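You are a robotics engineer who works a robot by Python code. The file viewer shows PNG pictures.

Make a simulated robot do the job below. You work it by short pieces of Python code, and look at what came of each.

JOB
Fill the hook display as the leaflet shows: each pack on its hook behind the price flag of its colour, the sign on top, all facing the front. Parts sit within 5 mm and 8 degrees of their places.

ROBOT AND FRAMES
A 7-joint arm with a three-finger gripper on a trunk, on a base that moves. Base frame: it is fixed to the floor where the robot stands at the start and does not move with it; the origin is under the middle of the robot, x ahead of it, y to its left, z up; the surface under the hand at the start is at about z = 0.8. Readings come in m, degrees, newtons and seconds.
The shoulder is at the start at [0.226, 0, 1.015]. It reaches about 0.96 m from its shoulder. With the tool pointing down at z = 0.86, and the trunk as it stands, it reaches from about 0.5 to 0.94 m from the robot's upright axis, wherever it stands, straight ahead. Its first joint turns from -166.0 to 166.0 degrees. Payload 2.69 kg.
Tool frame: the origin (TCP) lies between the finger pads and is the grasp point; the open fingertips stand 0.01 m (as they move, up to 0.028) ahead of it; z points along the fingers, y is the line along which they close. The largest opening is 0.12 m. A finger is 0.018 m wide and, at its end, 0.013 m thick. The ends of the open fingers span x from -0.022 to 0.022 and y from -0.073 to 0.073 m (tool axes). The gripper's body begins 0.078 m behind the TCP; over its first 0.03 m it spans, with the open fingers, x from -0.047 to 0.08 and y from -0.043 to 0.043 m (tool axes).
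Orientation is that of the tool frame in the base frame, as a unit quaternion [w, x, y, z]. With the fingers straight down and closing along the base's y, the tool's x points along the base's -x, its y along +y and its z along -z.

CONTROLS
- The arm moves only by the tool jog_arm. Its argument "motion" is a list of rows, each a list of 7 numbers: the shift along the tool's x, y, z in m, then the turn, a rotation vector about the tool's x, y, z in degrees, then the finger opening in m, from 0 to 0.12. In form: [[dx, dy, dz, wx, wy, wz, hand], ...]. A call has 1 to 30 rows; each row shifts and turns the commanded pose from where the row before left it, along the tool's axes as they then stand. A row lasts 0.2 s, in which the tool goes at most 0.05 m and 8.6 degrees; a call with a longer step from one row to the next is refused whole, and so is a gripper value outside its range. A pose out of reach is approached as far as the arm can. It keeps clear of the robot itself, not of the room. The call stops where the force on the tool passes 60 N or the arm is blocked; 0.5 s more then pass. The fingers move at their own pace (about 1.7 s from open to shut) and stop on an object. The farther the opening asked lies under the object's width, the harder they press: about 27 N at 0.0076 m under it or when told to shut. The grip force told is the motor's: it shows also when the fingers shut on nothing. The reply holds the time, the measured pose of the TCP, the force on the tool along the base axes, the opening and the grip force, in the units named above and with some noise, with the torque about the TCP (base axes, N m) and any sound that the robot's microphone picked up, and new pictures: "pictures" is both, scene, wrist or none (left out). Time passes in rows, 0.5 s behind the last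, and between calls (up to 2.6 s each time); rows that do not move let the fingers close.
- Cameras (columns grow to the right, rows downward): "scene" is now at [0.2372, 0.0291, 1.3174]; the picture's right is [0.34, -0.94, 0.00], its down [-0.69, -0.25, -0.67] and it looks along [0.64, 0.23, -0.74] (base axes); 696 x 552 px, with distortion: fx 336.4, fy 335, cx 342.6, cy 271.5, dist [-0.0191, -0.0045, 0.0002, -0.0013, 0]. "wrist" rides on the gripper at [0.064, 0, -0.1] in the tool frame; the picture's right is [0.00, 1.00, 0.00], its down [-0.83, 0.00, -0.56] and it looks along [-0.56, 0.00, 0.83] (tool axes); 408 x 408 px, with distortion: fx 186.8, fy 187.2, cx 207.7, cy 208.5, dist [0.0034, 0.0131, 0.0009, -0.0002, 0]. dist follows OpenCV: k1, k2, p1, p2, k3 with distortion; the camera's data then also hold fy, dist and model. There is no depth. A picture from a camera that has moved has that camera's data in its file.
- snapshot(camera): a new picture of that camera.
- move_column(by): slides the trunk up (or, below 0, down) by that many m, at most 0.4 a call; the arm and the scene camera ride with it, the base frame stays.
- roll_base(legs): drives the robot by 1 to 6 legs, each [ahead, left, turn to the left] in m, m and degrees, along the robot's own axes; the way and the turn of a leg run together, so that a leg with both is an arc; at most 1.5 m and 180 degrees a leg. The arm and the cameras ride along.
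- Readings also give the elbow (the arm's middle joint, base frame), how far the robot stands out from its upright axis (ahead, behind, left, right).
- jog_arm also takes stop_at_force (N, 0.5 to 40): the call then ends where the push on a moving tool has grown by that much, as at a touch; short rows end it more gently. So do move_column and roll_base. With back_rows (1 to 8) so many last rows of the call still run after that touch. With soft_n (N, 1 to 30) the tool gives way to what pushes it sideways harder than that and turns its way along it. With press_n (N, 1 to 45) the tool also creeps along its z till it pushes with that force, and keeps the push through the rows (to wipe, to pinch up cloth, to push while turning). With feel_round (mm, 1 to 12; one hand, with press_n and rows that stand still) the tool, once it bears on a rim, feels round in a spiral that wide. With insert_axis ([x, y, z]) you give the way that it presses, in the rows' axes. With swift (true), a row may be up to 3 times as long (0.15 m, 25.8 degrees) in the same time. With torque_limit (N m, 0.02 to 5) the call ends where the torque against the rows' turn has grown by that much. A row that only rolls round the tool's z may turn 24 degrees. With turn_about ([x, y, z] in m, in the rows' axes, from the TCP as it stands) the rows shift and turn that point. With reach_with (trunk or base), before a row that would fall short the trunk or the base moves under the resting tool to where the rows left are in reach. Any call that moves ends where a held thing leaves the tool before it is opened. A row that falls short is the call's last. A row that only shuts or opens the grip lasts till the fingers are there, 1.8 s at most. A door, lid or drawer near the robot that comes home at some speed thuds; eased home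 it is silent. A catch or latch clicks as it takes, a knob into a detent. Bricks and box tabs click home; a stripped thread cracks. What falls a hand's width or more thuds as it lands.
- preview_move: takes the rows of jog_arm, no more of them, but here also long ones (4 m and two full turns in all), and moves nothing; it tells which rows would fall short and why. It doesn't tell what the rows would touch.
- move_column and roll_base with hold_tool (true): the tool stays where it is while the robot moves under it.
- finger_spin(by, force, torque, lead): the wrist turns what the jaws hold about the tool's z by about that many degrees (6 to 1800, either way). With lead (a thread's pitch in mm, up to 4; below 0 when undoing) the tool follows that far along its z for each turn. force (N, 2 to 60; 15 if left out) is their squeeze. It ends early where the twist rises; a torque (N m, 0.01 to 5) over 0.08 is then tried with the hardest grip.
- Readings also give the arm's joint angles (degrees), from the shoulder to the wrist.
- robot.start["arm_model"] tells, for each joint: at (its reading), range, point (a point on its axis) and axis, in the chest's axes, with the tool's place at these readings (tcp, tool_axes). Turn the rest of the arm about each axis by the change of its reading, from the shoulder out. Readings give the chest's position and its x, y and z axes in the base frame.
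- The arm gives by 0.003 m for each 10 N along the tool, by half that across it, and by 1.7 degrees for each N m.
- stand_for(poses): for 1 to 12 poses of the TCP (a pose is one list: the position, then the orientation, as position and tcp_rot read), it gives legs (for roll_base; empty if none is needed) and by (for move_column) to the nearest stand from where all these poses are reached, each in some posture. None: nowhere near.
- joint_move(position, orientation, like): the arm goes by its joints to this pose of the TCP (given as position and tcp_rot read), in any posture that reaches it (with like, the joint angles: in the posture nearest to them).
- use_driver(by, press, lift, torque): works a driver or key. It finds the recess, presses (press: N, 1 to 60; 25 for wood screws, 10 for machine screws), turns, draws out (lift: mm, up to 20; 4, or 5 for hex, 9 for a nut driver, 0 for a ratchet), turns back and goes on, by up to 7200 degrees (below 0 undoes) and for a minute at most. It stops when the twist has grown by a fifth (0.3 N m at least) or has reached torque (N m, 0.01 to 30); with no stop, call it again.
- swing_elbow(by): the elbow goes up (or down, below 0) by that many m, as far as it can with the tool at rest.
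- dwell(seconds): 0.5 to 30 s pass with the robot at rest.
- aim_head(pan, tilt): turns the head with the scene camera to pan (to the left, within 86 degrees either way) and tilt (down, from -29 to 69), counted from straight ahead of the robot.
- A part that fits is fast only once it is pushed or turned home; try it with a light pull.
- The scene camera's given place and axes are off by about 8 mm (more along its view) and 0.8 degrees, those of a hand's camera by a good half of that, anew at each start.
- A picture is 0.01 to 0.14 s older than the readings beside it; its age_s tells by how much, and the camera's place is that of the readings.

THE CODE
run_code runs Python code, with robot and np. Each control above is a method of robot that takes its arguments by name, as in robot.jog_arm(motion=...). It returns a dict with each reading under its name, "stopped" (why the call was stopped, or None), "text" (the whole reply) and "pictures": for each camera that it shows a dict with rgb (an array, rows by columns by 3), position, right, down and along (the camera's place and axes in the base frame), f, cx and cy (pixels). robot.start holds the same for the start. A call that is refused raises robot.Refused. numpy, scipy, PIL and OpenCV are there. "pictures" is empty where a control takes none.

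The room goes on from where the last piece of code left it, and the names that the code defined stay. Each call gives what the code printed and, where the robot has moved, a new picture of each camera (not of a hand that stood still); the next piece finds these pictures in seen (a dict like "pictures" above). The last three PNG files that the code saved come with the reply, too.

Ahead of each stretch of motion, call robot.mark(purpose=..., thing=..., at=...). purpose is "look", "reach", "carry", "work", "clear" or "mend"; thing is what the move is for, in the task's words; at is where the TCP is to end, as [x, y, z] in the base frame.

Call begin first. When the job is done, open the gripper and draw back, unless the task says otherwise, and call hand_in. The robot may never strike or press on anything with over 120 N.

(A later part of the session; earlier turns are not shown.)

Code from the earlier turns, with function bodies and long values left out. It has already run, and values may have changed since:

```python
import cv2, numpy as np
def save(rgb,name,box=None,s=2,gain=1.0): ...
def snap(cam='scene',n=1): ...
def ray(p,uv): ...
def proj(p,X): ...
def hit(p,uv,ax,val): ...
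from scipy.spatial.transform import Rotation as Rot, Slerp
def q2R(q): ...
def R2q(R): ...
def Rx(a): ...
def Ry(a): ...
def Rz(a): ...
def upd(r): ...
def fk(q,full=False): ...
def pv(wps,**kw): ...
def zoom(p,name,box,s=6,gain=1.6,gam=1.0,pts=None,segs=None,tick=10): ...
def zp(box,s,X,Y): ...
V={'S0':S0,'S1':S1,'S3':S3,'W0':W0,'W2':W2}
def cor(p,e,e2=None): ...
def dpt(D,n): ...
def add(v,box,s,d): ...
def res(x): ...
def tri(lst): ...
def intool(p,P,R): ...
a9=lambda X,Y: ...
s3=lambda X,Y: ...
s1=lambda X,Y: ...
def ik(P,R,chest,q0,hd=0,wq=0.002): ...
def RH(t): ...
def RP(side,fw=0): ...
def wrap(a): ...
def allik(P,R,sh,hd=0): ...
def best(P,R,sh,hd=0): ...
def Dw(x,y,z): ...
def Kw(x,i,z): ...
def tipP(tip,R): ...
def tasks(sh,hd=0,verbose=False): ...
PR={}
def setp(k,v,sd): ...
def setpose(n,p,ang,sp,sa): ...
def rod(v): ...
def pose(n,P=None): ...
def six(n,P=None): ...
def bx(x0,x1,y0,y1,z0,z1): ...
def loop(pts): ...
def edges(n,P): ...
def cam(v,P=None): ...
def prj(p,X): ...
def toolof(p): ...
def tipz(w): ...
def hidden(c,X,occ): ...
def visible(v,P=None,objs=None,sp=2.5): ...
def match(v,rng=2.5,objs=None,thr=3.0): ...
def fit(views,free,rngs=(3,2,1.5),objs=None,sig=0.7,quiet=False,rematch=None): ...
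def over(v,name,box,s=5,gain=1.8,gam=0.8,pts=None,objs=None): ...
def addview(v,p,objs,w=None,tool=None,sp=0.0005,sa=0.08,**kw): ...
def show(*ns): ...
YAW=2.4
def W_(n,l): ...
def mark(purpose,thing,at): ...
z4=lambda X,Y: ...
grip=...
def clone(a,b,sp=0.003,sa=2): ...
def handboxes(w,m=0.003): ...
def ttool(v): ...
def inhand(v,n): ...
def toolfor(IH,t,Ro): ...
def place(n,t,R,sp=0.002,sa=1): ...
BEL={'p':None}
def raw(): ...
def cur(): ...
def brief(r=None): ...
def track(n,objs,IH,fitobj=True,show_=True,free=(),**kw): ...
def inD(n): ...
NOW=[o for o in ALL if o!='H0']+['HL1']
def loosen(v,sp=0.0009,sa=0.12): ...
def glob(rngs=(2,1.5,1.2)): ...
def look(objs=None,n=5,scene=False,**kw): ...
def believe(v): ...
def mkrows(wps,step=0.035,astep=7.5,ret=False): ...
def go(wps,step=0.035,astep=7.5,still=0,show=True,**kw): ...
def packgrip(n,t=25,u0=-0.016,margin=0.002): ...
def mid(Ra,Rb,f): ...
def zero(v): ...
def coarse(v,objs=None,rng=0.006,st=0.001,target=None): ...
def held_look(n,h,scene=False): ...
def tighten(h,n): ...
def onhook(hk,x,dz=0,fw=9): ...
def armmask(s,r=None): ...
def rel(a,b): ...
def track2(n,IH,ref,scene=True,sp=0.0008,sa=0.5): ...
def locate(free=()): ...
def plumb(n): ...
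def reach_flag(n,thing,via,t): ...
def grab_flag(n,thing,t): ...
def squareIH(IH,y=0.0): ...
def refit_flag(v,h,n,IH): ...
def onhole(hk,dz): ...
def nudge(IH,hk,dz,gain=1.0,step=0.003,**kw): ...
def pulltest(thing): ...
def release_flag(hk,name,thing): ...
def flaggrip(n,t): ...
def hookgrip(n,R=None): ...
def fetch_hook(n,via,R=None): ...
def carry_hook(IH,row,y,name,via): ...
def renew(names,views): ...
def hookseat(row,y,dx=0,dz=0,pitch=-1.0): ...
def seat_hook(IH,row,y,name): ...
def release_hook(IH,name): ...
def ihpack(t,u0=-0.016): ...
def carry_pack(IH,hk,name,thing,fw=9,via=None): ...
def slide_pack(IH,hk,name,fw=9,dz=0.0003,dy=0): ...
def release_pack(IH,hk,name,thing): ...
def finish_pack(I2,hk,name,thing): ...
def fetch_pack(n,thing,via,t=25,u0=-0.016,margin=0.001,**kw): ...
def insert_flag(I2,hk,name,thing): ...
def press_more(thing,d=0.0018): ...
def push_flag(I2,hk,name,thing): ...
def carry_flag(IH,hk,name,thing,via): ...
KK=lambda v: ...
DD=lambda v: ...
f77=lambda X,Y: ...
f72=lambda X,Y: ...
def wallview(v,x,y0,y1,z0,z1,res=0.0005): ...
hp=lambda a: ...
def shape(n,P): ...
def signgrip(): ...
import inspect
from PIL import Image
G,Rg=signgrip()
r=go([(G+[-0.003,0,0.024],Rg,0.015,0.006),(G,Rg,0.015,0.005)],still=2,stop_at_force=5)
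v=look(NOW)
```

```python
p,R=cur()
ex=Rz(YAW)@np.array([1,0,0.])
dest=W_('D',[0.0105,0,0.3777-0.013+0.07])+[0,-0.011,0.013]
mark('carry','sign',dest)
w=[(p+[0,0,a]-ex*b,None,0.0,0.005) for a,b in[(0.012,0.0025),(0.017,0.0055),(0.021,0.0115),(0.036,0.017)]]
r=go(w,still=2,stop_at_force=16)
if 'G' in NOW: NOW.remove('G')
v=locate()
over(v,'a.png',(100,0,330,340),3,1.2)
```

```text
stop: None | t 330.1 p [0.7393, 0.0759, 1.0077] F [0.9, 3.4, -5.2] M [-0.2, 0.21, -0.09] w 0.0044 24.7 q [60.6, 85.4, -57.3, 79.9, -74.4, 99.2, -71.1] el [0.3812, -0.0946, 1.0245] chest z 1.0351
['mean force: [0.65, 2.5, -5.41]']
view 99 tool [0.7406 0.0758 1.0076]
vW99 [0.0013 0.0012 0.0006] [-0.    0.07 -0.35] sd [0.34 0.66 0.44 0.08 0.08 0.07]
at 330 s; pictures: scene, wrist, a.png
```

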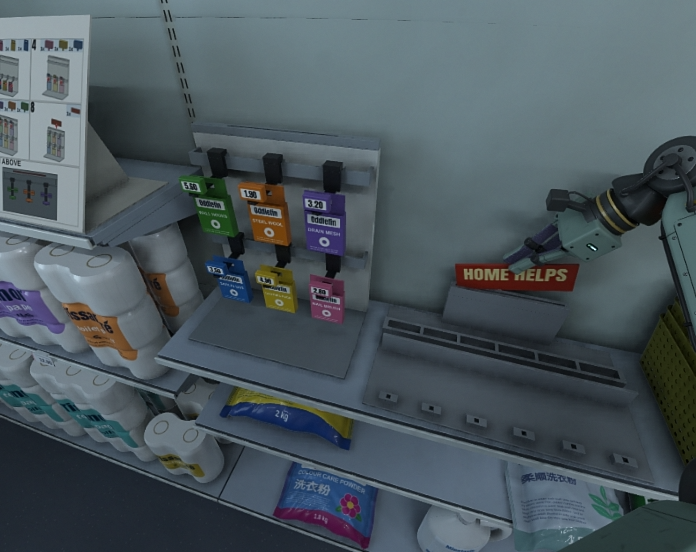

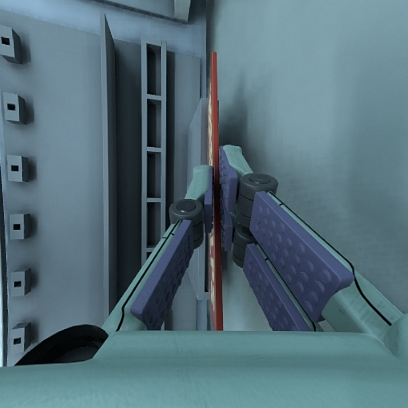

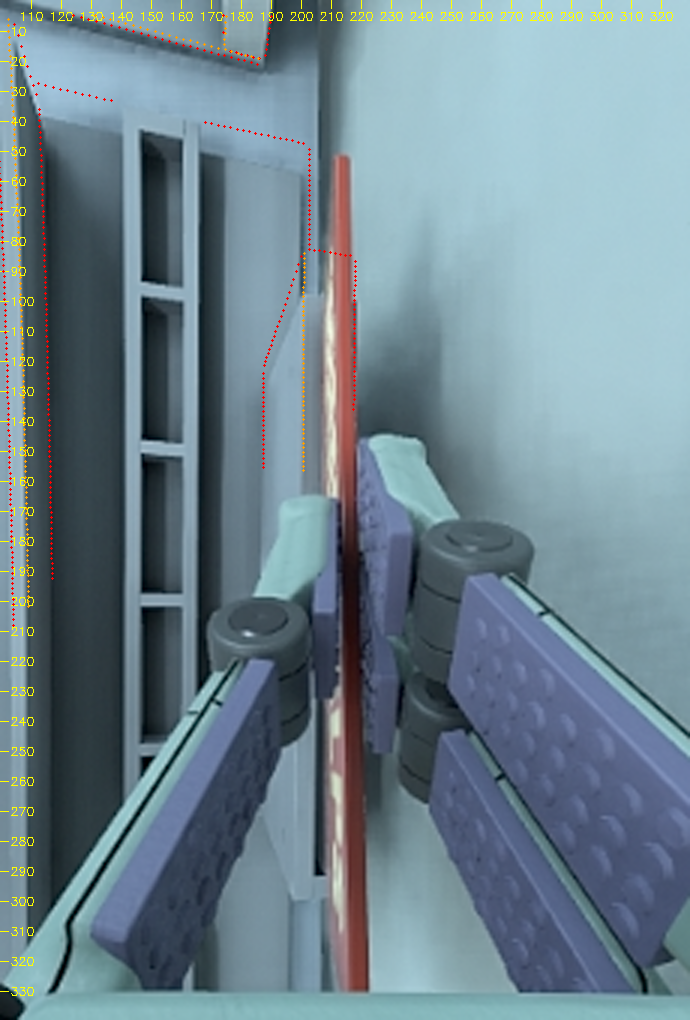

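```python
print('K before',pose('K')[0],np.degrees(Rot.from_matrix(pose('K')[1]).as_rotvec()))
K0=pose('K')
s=snap('scene',5);wv=snap('wrist',5)
zoom(s,'a.png',(340,220,696,500),4,1.6,tick=20)
zoom(s,'b.png',(430,245,590,350),9,1.8,tick=10)
zoom(wv,'c.png',(0,0,408,408),3,1.1,tick=20)
print(edges('K',PR).shape)
print(np.round((edges('K',PR)-K0[0])@K0[1],4))
print(np.round((edges('G',PR)-pose('G')[0])@pose('G')[1],4))
```

```text
K before [ 0.5547  0.2657 -0.    ] [0.     0.0001 2.1834]
(36, 2, 3)
[[[-0.0472 -0.4159  0.802 ]
  [ 0.215  -0.4159  0.802 ]]

 [[-0.0472 -0.4159  0.8054]
  [ 0.215  -0.4159  0.8054]]

 [[-0.0472  0.0408  0.802 ]
  [ 0.215   0.0408  0.802 ]]

 [[-0.0472  0.0408  0.8054]
  [ 0.215   0.0408  0.8054]]

 [[-0.0472 -0.4159  0.802 ]
  [-0.0472  0.0408  0.802 ]]

 [[-0.0472 -0.4159  0.8054]
  [-0.0472  0.0408  0.8054]]

 [[ 0.215  -0.4159  0.802 ]
  [ 0.215   0.0408  0.802 ]]

 [[ 0.215  -0.4159  0.8054]
  [ 0.215   0.0408  0.8054]]

 [[-0.0472 -0.4159  0.802 ]
  [-0.0472 -0.4159  0.8054]]

 [[-0.0472  0.0408  0.802 ]
  [-0.0472  0.0408  0.8054]]

 [[ 0.215  -0.4159  0.802 ]
  [ 0.215  -0.4159  0.8054]]

 [[ 0.215   0.0408  0.802 ]
  [ 0.215   0.0408  0.8054]]

 [[ 0.0781 -0.402   0.806 ]
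  [ 0.0839 -0.402   0.806 ]]

 [[ 0.0781 -0.402   0.8509]
  [ 0.0839 -0.402   0.8509]]

 [[ 0.0781  0.032   0.806 ]
  [ 0.0839  0.032   0.806 ]]

 [[ 0.0781  0.032   0.8509]
  [ 0.0839  0.032   0.8509]]

 [[ 0.0781 -0.402   0.806 ]
  [ 0.0781  0.032   0.806 ]]

 [[ 0.0781 -0.402   0.8509]
  [ 0.0781  0.032   0.8509]]

 [[ 0.0839 -0.402   0.806 ]
  [ 0.0839  0.032   0.806 ]]

 [[ 0.0839 -0.402   0.8509]
  [ 0.0839  0.032   0.8509]]

 [[ 0.0781 -0.402   0.806 ]
  [ 0.0781 -0.402   0.8509]]

 [[ 0.0781  0.032   0.806 ]
  [ 0.0781  0.032   0.8509]]

 [[ 0.0839 -0.402   0.806 ]
  [ 0.0839 -0.402   0.8509]]

 [[ 0.0839  0.032   0.806 ]
  [ 0.0839  0.032   0.8509]]

 [[ 0.1898 -0.2968  0.8054]
  [ 0.2086 -0.2968  0.8054]]

 [[ 0.1898 -0.2968  0.9125]
  [ 0.2086 -0.2968  0.9125]]

 [[ 0.1898 -0.0776  0.8054]
  [ 0.2086 -0.0776  0.8054]]

 [[ 0.1898 -0.0776  0.9125]
  [ 0.2086 -0.0776  0.9125]]

 [[ 0.1898 -0.2968  0.8054]
  [ 0.1898 -0.0776  0.8054]]

 [[ 0.1898 -0.2968  0.9125]
  [ 0.1898 -0.0776  0.9125]]

 [[ 0.2086 -0.2968  0.8054]
  [ 0.2086 -0.0776  0.8054]]

 [[ 0.2086 -0.2968  0.9125]
  [ 0.2086 -0.0776  0.9125]]

 [[ 0.1898 -0.2968  0.8054]
  [ 0.1898 -0.2968  0.9125]]

 [[ 0.1898 -0.0776  0.8054]
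  [ 0.1898 -0.0776  0.9125]]

 [[ 0.2086 -0.2968  0.8054]
  [ 0.2086 -0.2968  0.9125]]

 [[ 0.2086 -0.0776  0.8054]
  [ 0.2086 -0.0776  0.9125]]]
[[[-0.002  -0.0998 -0.07  ]
  [ 0.0019 -0.0998 -0.07  ]]

 [[-0.002  -0.0998 -0.    ]
  [ 0.002  -0.0998 -0.    ]]

 [[-0.0019  0.0998 -0.07  ]
  [ 0.0019  0.0998 -0.07  ]]

 [[-0.002   0.0998  0.    ]
  [ 0.002   0.0998  0.    ]]

 [[-0.002  -0.0998 -0.07  ]
  [-0.0019  0.0998 -0.07  ]]

 [[-0.002  -0.0998 -0.    ]
  [-0.002   0.0998  0.    ]]

 [[ 0.0019 -0.0998 -0.07  ]
  [ 0.0019  0.0998 -0.07  ]]

 [[ 0.002  -0.0998 -0.    ]
  [ 0.002   0.0998  0.    ]]

 [[-0.002  -0.0998 -0.07  ]
  [-0.002  -0.0998 -0.    ]]

 [[-0.0019  0.0998 -0.07  ]
  [-0.002   0.0998  0.    ]]

 [[ 0.0019 -0.0998 -0.07  ]
  [ 0.002  -0.0998 -0.    ]]

 [[ 0.0019  0.0998 -0.07  ]
  [ 0.002   0.0998  0.    ]]]
at 330 s; pictures: a.png, b.png, c.png
```

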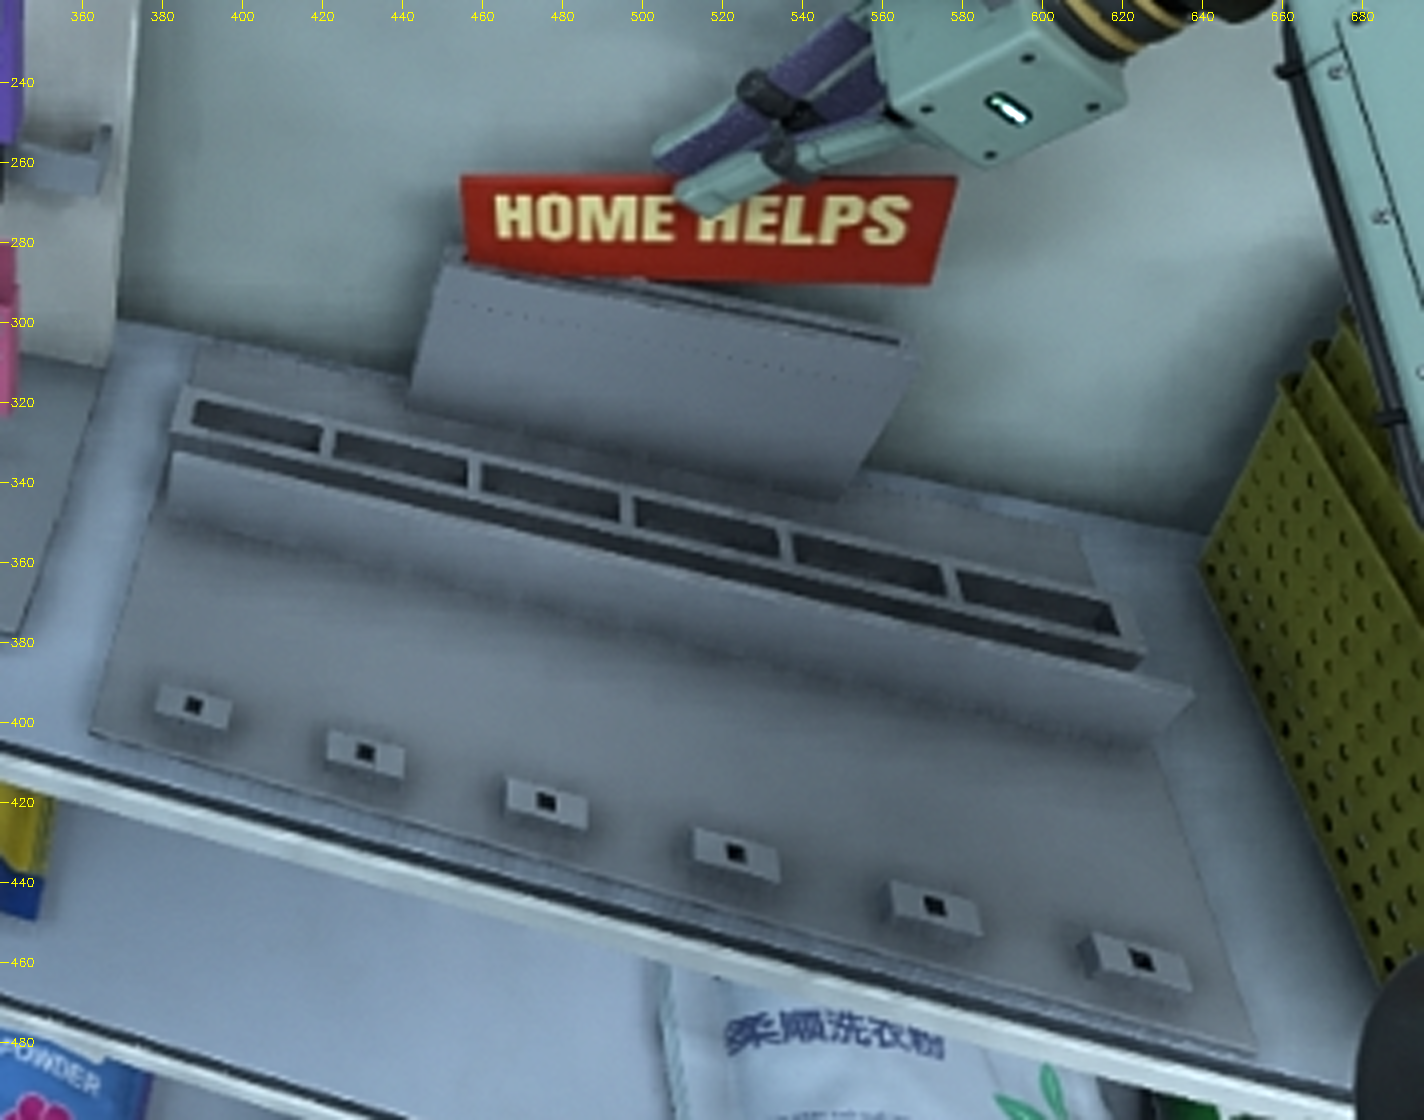

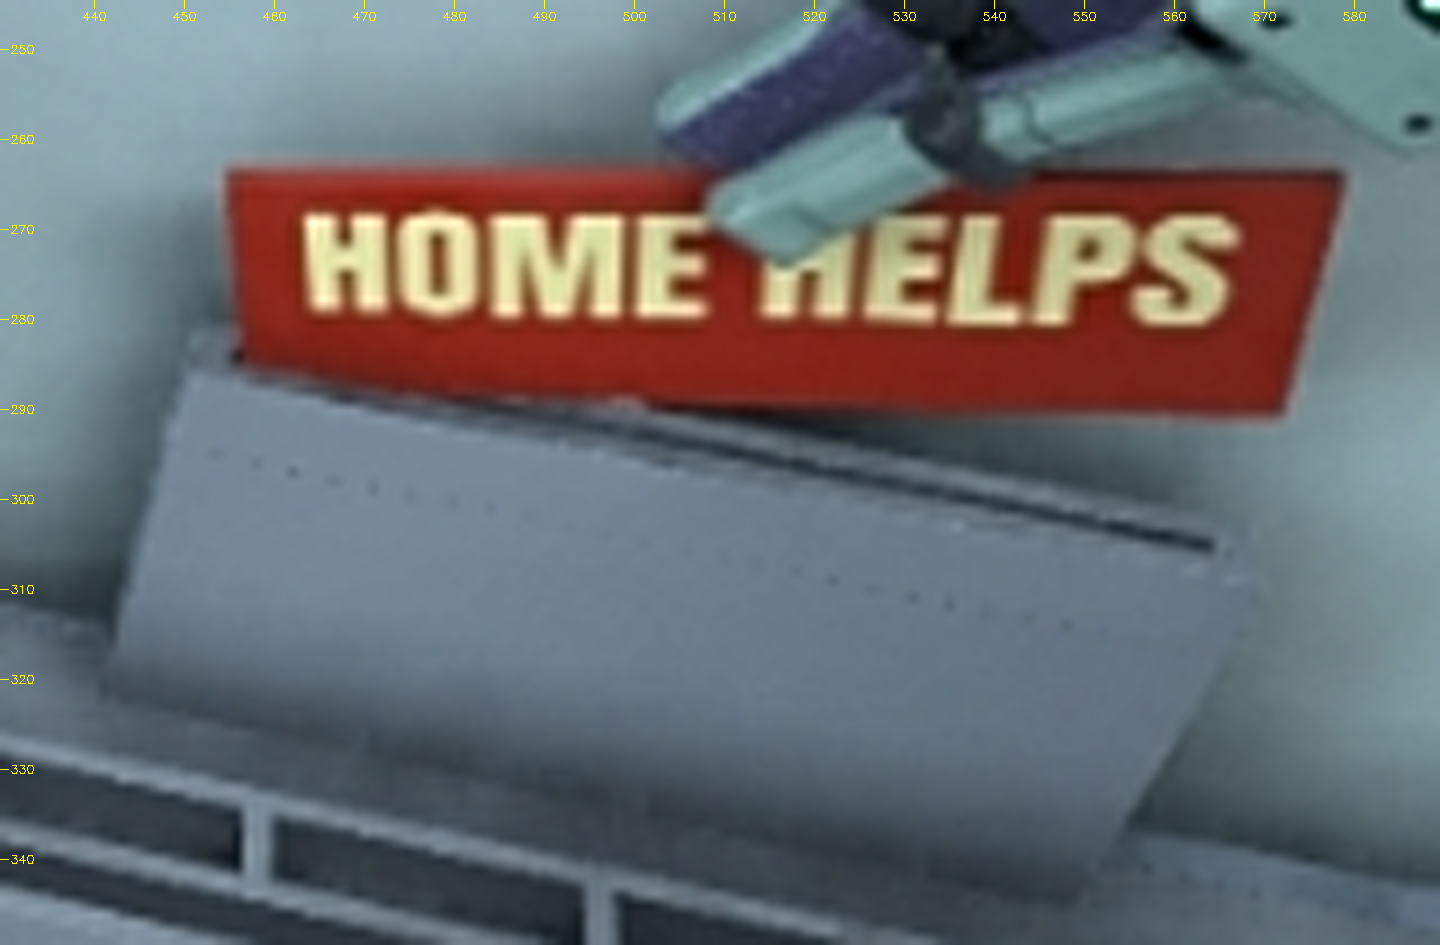

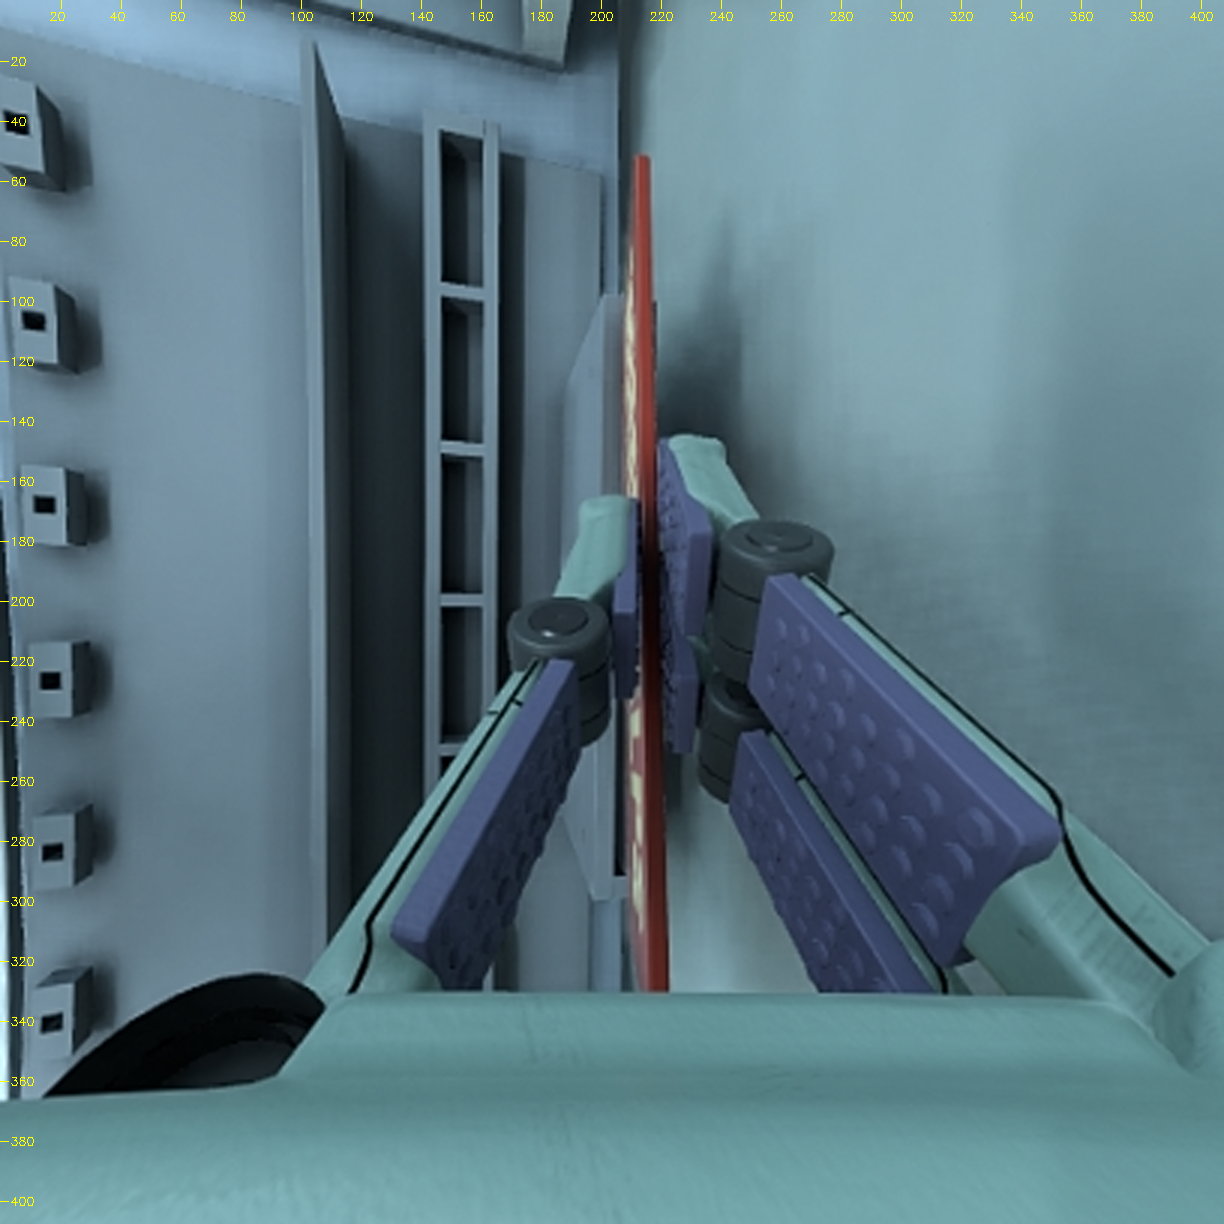

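```python
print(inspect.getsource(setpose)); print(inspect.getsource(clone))
print({k:PR[k] for k in PR if k.startswith('K.')})
G0=pose('G')
place('K',K0[0]+K0[1]@[0,-0.0125,0],K0[1],0.004,0.5)
Rs=Rz(2.4)@Ry(-10)@Rx(-10)
place('G',G0[0]+[-0.018,0,0.037],Rs,0.005,4)
v=look(NOW+['G'],hm=0.001,scene=True);s='S'+v[1:];armmask(s)
print(coarse(s,['G'],0.006,target='G'))
fit([v,s],['v'+v+'.','v'+s+'.','K.','G.'],rngs=(4,3,2,1.5))
show('v'+v,'v'+s,'K','G')
print(K0[1].T@(pose('K')[0]-K0[0]),rel('G','K'),inhand(v,'G'))
over(v,'a.png',(0,0,330,340),3,1.2);over(s,'b.png',(340,220,696,500),4,1.6)
```

```text
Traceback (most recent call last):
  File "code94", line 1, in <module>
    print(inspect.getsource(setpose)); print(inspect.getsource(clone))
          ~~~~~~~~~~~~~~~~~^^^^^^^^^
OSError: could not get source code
at 330 s; pictures: none, as the robot has not moved
```

```python
print({k:round(PR[k],4) for k in PR if k.startswith('K.')})
G0=pose('G')
place('K',K0[0]+K0[1]@[0,-0.0125,0],K0[1],0.004,0.5)
Rs=Rz(2.4)@Ry(-10)@Rx(-10)
place('G',G0[0]+[-0.018,0,0.037],Rs,0.005,4)
v=look(NOW+['G'],hm=0.001,scene=True);s='S'+v[1:];armmask(s)
print(coarse(s,['G'],0.006,target='G'))
fit([v,s],['v'+v+'.','v'+s+'.','K.','G.'],rngs=(4,3,2,1.5))
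show('v'+v,'v'+s,'K','G')
print(K0[1].T@(pose('K')[0]-K0[0]),rel('G','K'),inhand(v,'G'))
over(v,'a.png',(0,0,330,340),3,1.2);over(s,'b.png',(340,220,696,500),4,1.6)
```

```text
{'K.x': np.float64(0.5547), 'K.y': np.float64(0.2657), 'K.z': np.float64(-0.0), 'K.rx': np.float64(0.0), 'K.ry': np.float64(0.0001), 'K.rz': np.float64(2.1834)}
view 100 tool [0.7406 0.0758 1.0076]
[ 0.001 -0.001 -0.001]
n 2392 median|r| 0.228
vW100 [-0.0001  0.0008  0.0009] [-0.11  0.02  0.05] sd [0.44 0.59 0.48 0.08 0.09 0.07]
vS100 [-0.0003  0.0004 -0.0001] [ 0.06  0.   -0.06] sd [0.32 0.33 0.21 0.03 0.03 0.03]
K [ 0.5563  0.2533 -0.0004] [-0.1  -0.    1.09] sd [1.57 1.01 0.39 0.08 0.1  0.07]
G [0.7432 0.0893 0.9939] [-14.85 -12.43   0.48] sd [0.44 0.52 0.48 0.41 0.24 0.17]
[ 0.0012 -0.0124 -0.0004] (array([ 0.1838, -0.1694,  0.994 ]), array([-14.87, -12.28,  -0.61])) (array([ 0.0057, -0.0003,  0.0187]), array([[-0.0176,  0.6973,  0.7165],
       [ 0.9995, -0.0066,  0.031 ],
       [ 0.0263,  0.7167, -0.6969]]))
at 330 s; pictures: a.png, b.png
```

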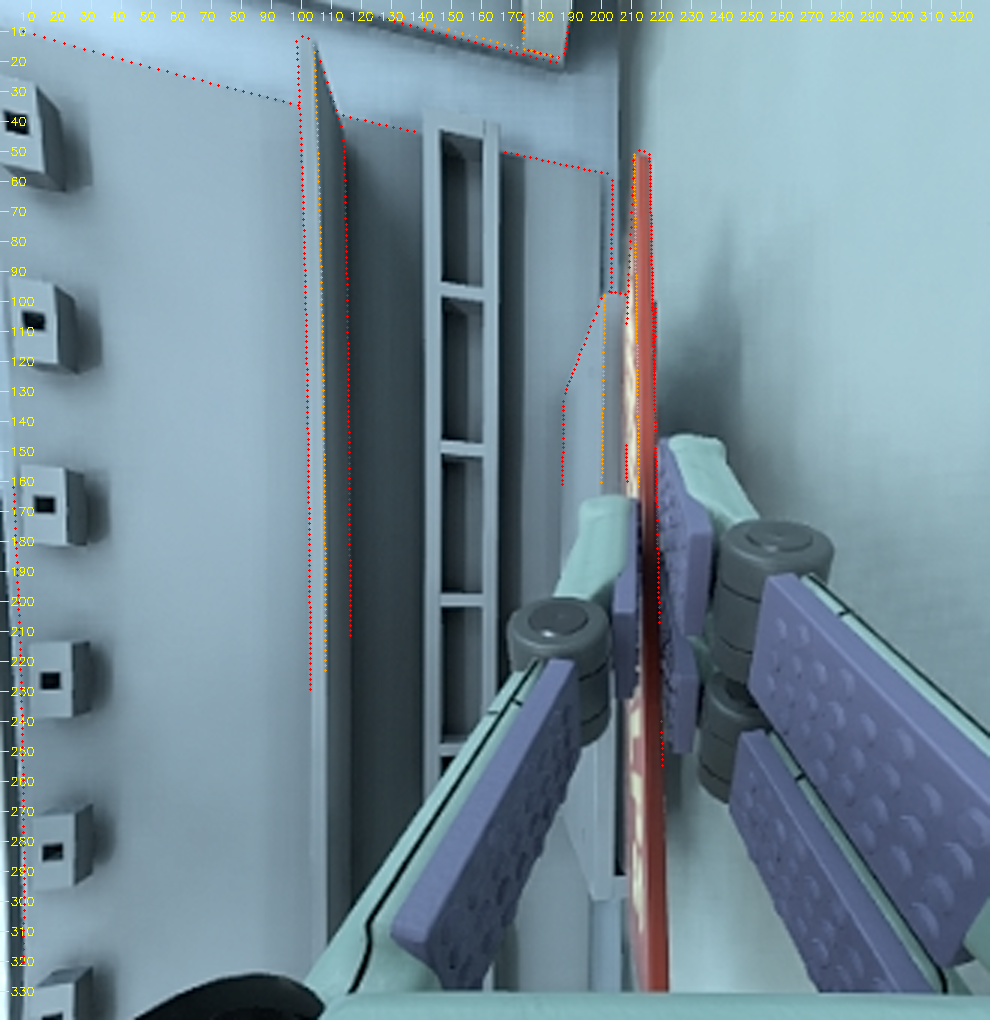

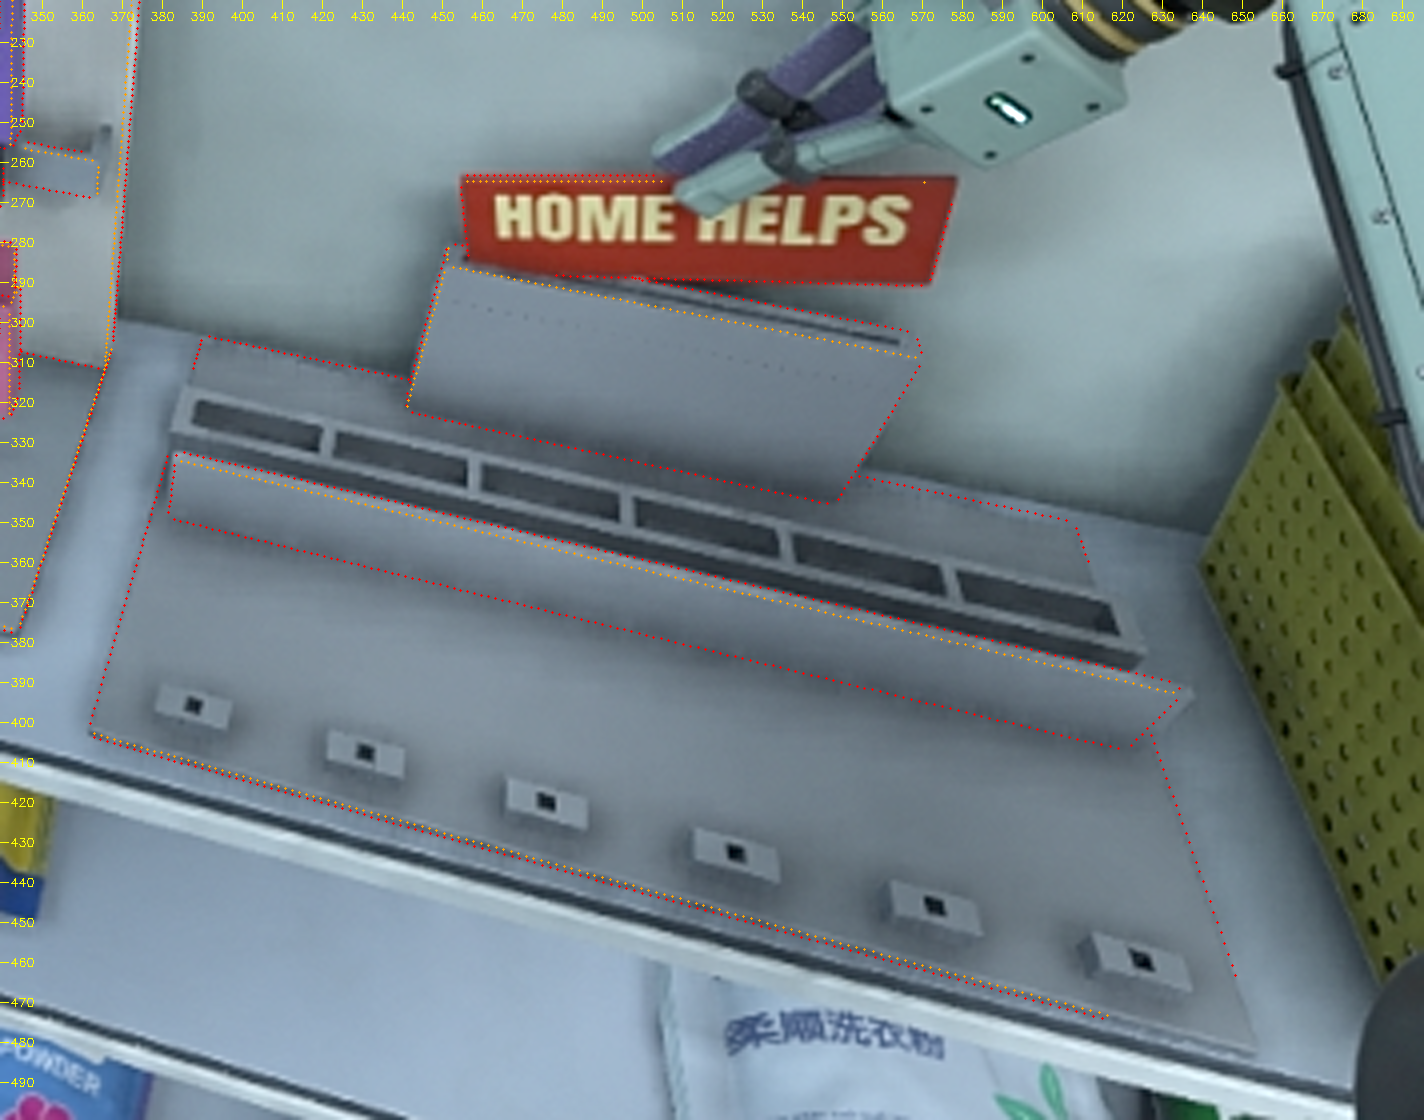

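```python
believe(v)
IHG=squareIH(inhand(v,'G'))
p,R=cur()
body=np.array([[x,0.043,z] for x in(-0.047,0.08) for z in(-0.078,-0.108)]+[[0,0.05,-0.15],[0,0.055,-0.2],[0,0.06,-0.28],[0.064,0.025,-0.1]])
def wallx(p,R): return np.round(((p+body@R.T)-K0[0])@K0[1][:,0],4)
print('grasp',wallx(G+[-0.0012,0,-0.0015],Rg))
print('now',wallx(p,R))
P0=W_('G',[0,0.09,-0.066]);print(P0)
for a in(4,5,6):
    Q=Rz(1.5)@Ry(a)@Rz(-1.5)
    print(a,wallx(P0+Q@(p-P0),Q@R))
sh=np.array([0.183,0.204,1.034])
td,Rd=pose('D')
for lean in(0,2,3.5):
  for dz in(0,0.03):
    Ro=Rd@Ry(-lean);t=W_('D',[0.0105,0,0.3777-0.013+dz])+Ro@[0,0,0.07]
    P,RR=toolfor(IHG,t,Ro);m,Q_,E=best(P,RR,sh)
    print(lean,dz,P,round(m,1),None if Q_ is None else np.round(Q_),E,wallx(P,RR))
```

```text
grasp [0.2254 0.2192 0.2091 0.203  0.2114 0.206  0.1944 0.1892]
now [0.2101 0.2038 0.1943 0.1881 0.196  0.1905 0.1787 0.1743]
[0.7591 0.1595 0.9087]
4 [0.2205 0.216  0.2092 0.2047 0.2125 0.2099 0.2029 0.1896]
5 [0.2231 0.2191 0.2129 0.2089 0.2166 0.2148 0.2089 0.1935]
6 [0.2257 0.2221 0.2166 0.213  0.2207 0.2196 0.215  0.1973]
0 0 [0.7267 0.4982 1.252 ] 15.4 [  9. 109. -48.  50. -70.  99. -33.] [0.5163 0.1749 1.1715] [0.2239 0.2239 0.2238 0.2238 0.2309 0.2359 0.241  0.2058]
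0 0.03 [0.7268 0.4982 1.282 ] 11.4 [  4. 112. -42.  41. -76. 104. -36.] [0.5082 0.2038 1.1925] [0.2239 0.2239 0.2238 0.2238 0.2309 0.236  0.241  0.2058]
2 0 [0.724  0.4981 1.252 ] 16.4 [ 10. 107. -45.  54. -73.  99. -33.] [0.5193 0.1719 1.1634] [0.2204 0.2197 0.2171 0.2164 0.2245 0.2283 0.2314 0.199 ]
2 0.03 [0.724  0.4981 1.282 ] 12.7 [  6. 111. -42.  45. -76. 102. -35.] [0.5106 0.1953 1.1871] [0.2204 0.2197 0.2171 0.2164 0.2245 0.2283 0.2314 0.199 ]
3.5 0 [0.7219 0.498  1.2519] 17.3 [ 11. 107. -45.  56. -73.  98. -33.] [0.5198 0.1667 1.1607] [0.2177 0.2164 0.2121 0.2108 0.2196 0.2225 0.2242 0.1939]
3.5 0.03 [0.7219 0.498  1.2819] 13.6 [  7. 110. -42.  48. -76. 101. -35.] [0.5121 0.1894 1.1835] [0.2177 0.2165 0.2121 0.2108 0.2196 0.2225 0.2242 0.1939]
at 330 s; pictures: none, as the robot has not moved
```

```python
p,R=cur()
Q=Rz(1.5)@Ry(4.5)@Rz(-1.5);Qh=Rz(1.5)@Ry(2.25)@Rz(-1.5)
up=Rz(1.5)@Ry(-8)@np.array([0,0,1.])
p1=P0+Q@(p-P0)
mark('mend','sign',p1+up*0.024)
r=go([(P0+Qh@(p-P0),Qh@R,0.0,0.005),(p1,Q@R,0.0,0.005),(p1+up*0.024,Q@R,0.0,0.005)],still=2,stop_at_force=10)
v,IH2=track2('G',IHG,'K',sp=0.002,sa=3)
print(IH2)
over(v,'a.png',(0,0,330,340),3,1.2);over('S'+v[1:],'b.png',(340,180,696,500),4,1.6)
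```

```text
stop: None | t 332.1 p [0.7432, 0.0726, 1.0339] F [0.5, -0.8, -1.1] M [0.01, -0.03, 0.03] w 0.0042 24.6 q [58.4, 91.6, -59.8, 72.3, -68.6, 101.9, -71.6] el [0.3979, -0.0836, 1.0584] chest z 1.0333
['mean force: [0.21, 0.25, -0.3]']
view 101 tool [0.7434 0.0724 1.0328]
n 2370 median|r| 0.216
vW101 [ 0.0005  0.0008 -0.0008] [ 0.01 -0.06 -0.04] sd [0.32 0.51 0.43 0.06 0.07 0.04]
rel (array([ 0.1857, -0.1725,  1.0196]), array([-14.58, -10.94,   0.24])) inhand [ 0.005  -0.0003  0.0198] [0.0057 0.     0.0187]
(array([ 0.005 , -0.0003,  0.0198]), array([[ 0.0154,  0.6941,  0.7197],
       [ 0.9998, -0.0036, -0.0179],
       [-0.0098,  0.7198, -0.6941]]))
at 332 s; pictures: scene, wrist, a.png, b.png
```

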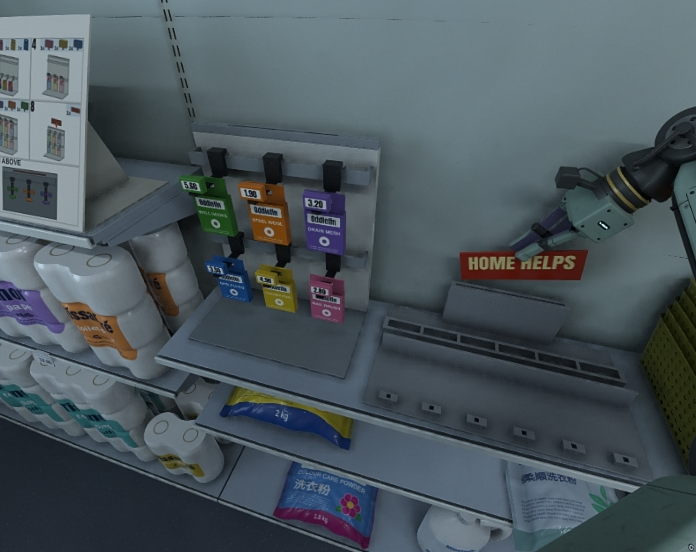

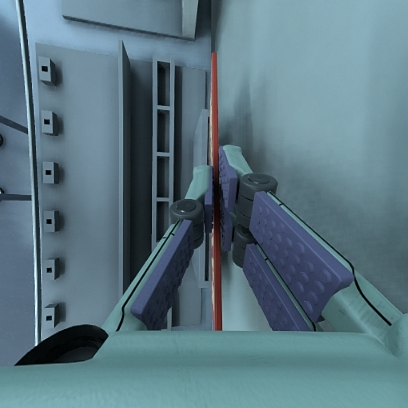

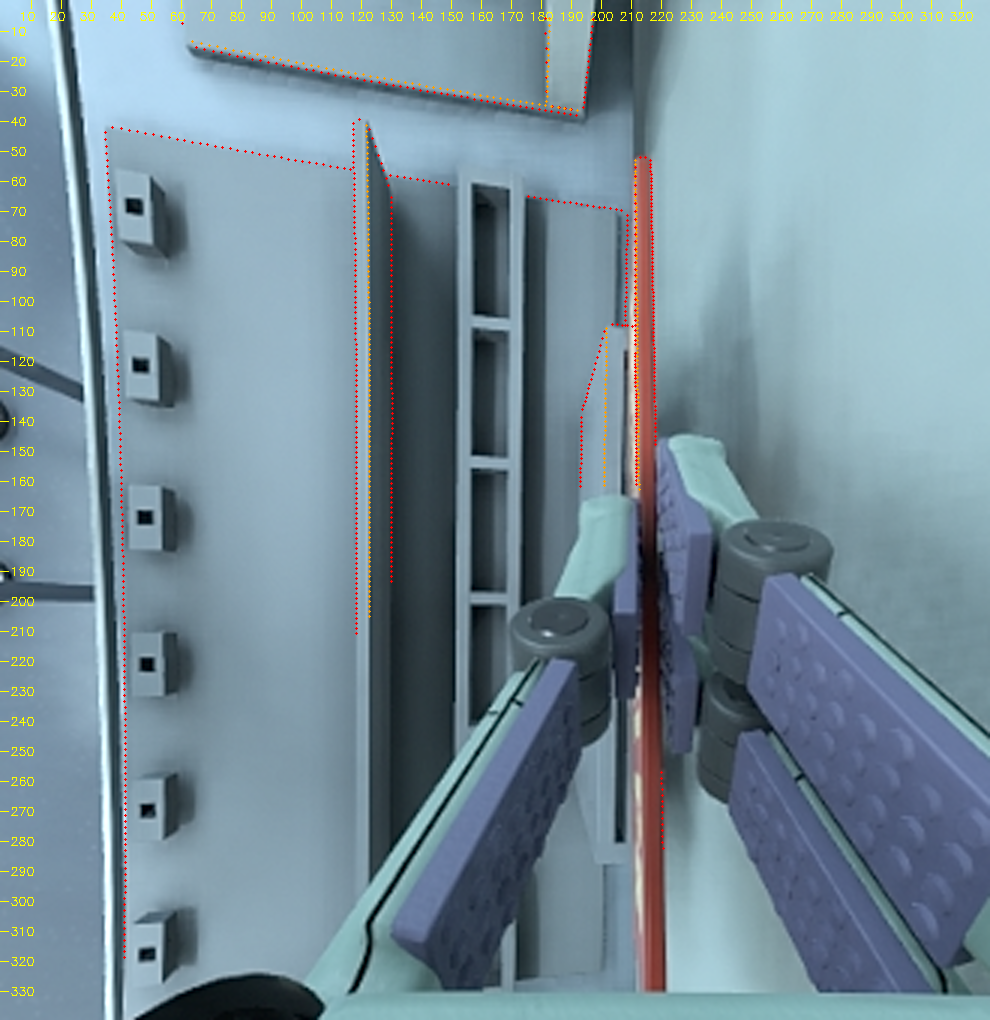

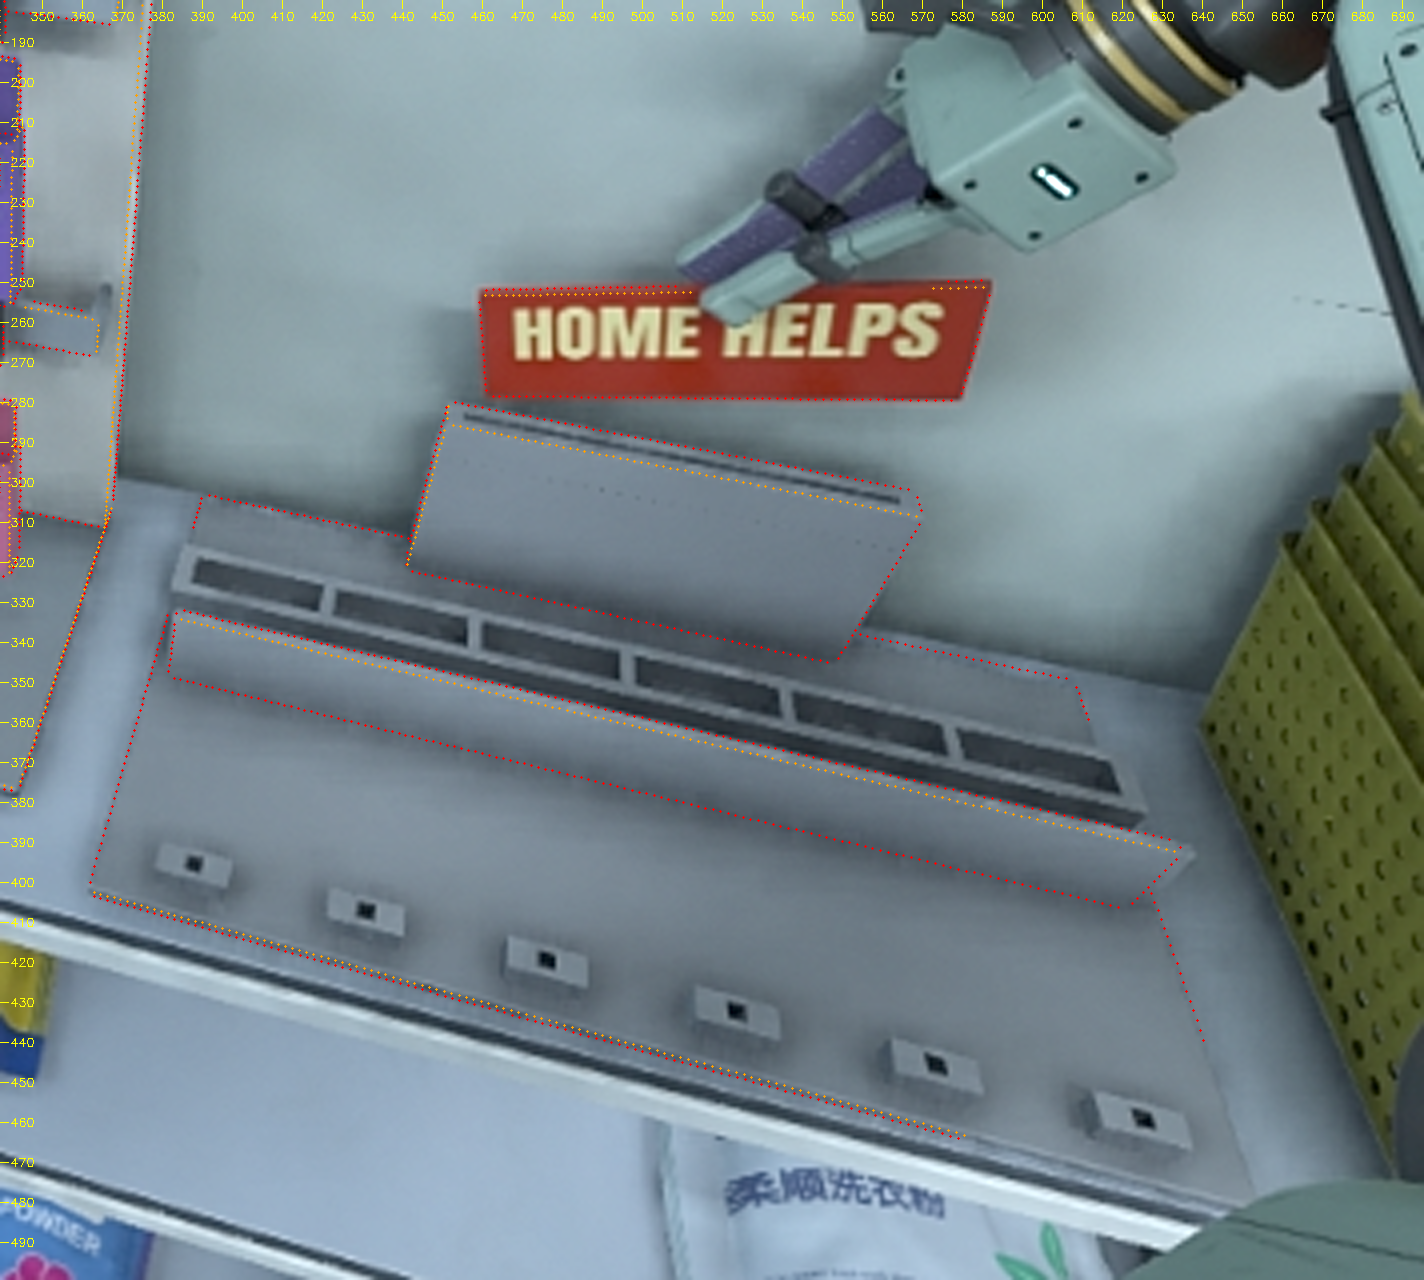

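```python
IHG=IH2
X=np.array([[0.765,y,z] for y in(0.1,0.3,0.5) for z in(1.35,1.45,1.55,1.65)])
res=[]
for k in V:
    try:
        c=cam(k);cc=(X-c['position'])@c['R'];uv=cc[:,:2]/cc[:,2:]*c['f']+[c['cx'],c['cy']];h,w_=V[k]['rgb'].shape[:2]
        ok=(cc[:,2]>0)&(uv[:,0]>0)&(uv[:,0]<w_)&(uv[:,1]>0)&(uv[:,1]<h)
        res.append((ok.sum(),k,X[ok][:,2].max() if ok.any() else 0))
    except Exception as e: pass
print(sorted(res)[::-1][:8])
def signpose(dx,dy,dz,lean=3.0,roll=0):
    Ro=Rd@Ry(-lean)@Rx(roll);return W_('D',[0.0105+dx,dy,0.3777+dz])+Ro@[0,0,0.07],Ro
Pp,Rp_=toolfor(IHG,*signpose(-0.012,0,0.016,4))
p,R=cur()
wp=[(np.array([0.722,0.10,1.11]),mid(R,Rp_,0.3),0.0),(np.array([0.705,0.155,1.21]),mid(R,Rp_,0.7),0.0),(np.array([0.70,0.23,1.275]),Rp_,0.0),(np.array([0.70,0.32,1.29]),Rp_,0.0),(Pp+[-0.005,-0.04,0.004],Rp_,0.0),(Pp,Rp_,0.0,0.015)]
for a in wp:
    m,Q_,E=best(a[0],a[1],sh);print(a[0],round(m,1),None if Q_ is None else np.round(Q_),E,wallx(a[0],a[1]).max())
pv(wp)
```

```text
[(np.int64(5), 'S1', np.float64(1.55)), (np.int64(3), 'S95', np.float64(1.35)), (np.int64(3), 'S94', np.float64(1.35)), (np.int64(3), 'S93', np.float64(1.35)), (np.int64(3), 'S90', np.float64(1.35)), (np.int64(3), 'S89', np.float64(1.35)), (np.int64(3), 'S88', np.float64(1.35)), (np.int64(3), 'S85', np.float64(1.35))]
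[0.722 0.1   1.11 ] 17.3 [ 62. 107. -70.  70. -46.  97. -72.] [ 0.3748 -0.0804  1.1488] 0.1984
[0.705 0.155 1.21 ] 11.6 [ 55. 112. -64.  62. -40. 103. -62.] [ 0.3965 -0.0457  1.1854] 0.187
[0.7   0.23  1.275] 9.5 [ 45. 114. -56.  56. -42. 105. -51.] [0.431  0.0004 1.2011] 0.1932
[0.7  0.32 1.29] 11.3 [ 33. 112. -48.  57. -53. 104. -40.] [0.4692 0.0487 1.1916] 0.1966
[0.7046 0.4572 1.286 ] 13.7 [ 14. 109. -42.  56. -70. 101. -32.] [0.5092 0.1445 1.1786] 0.2064
[0.7096 0.4972 1.282 ] 14.3 [  8. 109. -42.  52. -75. 101. -31.] [0.514  0.179  1.1777] 0.2129
every row is in reach
at 332 s; pictures: scene, wrist
```

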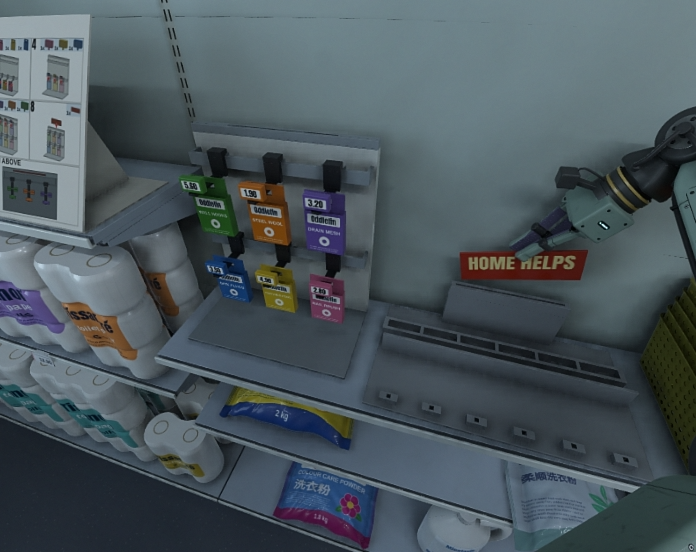

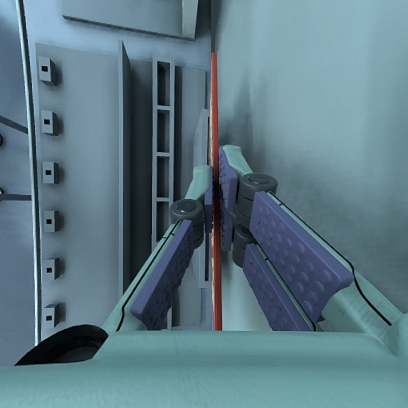

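```python
mark('look','top of the hook display',cur()[0])
b=BEL['p']
r=upd(robot.aim_head(pan=24,tilt=17));BEL['p']=b
brief()
```

```text
stop: None | t 333.4 p [0.7432, 0.0726, 1.0336] F [-0.5, -0.5, -1.7] M [-0.01, 0.01, 0.05] w 0.0042 24.7 q [58.4, 91.6, -59.8, 72.3, -68.6, 101.9, -71.6] el [0.3979, -0.0836, 1.0584] chest z 1.0333
at 333 s; pictures: scene, wrist
```

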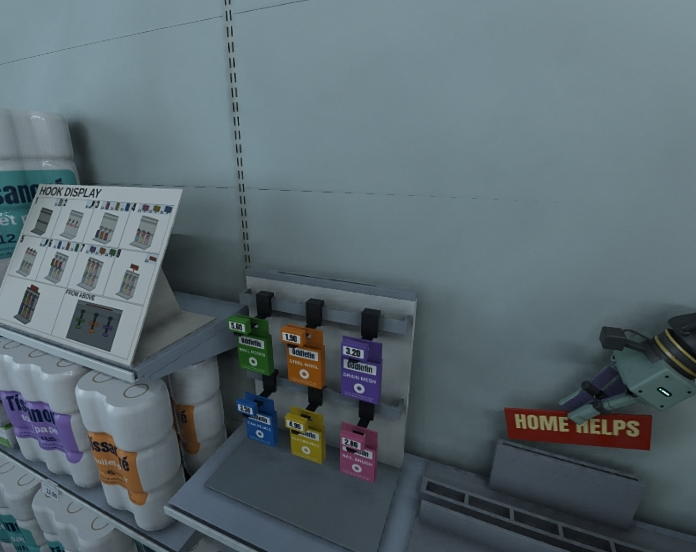

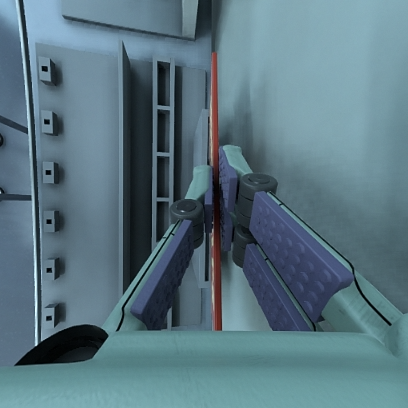

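```python
Pf,Rf=toolfor(IHG,*signpose(0,0,-0.013,2.5))
mark('carry','sign',Pf)
r=go(wp,step=0.03,still=3)
v,IH2=track2('G',IHG,'D',sp=0.001,sa=1)
print(IH2)
def corners(n='G'): return np.array([Rd.T@(W_(n,[0,y,-0.07])-td) for y in(0.0998,-0.0998)])-[0,0,0.3777]
print(corners())
over(v,'a.png',(100,0,330,340),4,1.2);over('S'+v[1:],'b.png',(220,170,450,340),6,1.6)
```

```text
stop: None | t 338.6 p [0.7142, 0.4993, 1.2811] F [0.3, 0.3, -0.2] M [-0.03, 0.02, -0.03] w 0.0042 24.8 q [14.5, 117.5, -60.7, 50.0, -54.5, 91.9, -36.5] el [0.4909, 0.1591, 1.215] chest z 1.0337
['mean force: [0.05, 0.38, -0.26]']
view 102 tool [0.7149 0.4998 1.2802]
n 2100 median|r| 0.261
vW102 [ 0.0002 -0.0004 -0.0011] [ 0.06 -0.01  0.08] sd [0.36 0.52 0.52 0.09 0.07 0.08]
rel (array([-0.0003,  0.0022,  0.4633]), array([ 0.01, -2.73, -0.14])) inhand [0.005  0.0002 0.0192] [ 0.005  -0.0003  0.0198]
(array([0.005 , 0.0002, 0.0192]), array([[ 0.0022,  0.6944,  0.7196],
       [ 1.    , -0.0063,  0.0031],
       [ 0.0067,  0.7196, -0.6944]]))
[[ 0.0033  0.102   0.0157]
 [ 0.0028 -0.0976  0.0157]]
at 339 s; pictures: scene, wrist, a.png, b.png
```

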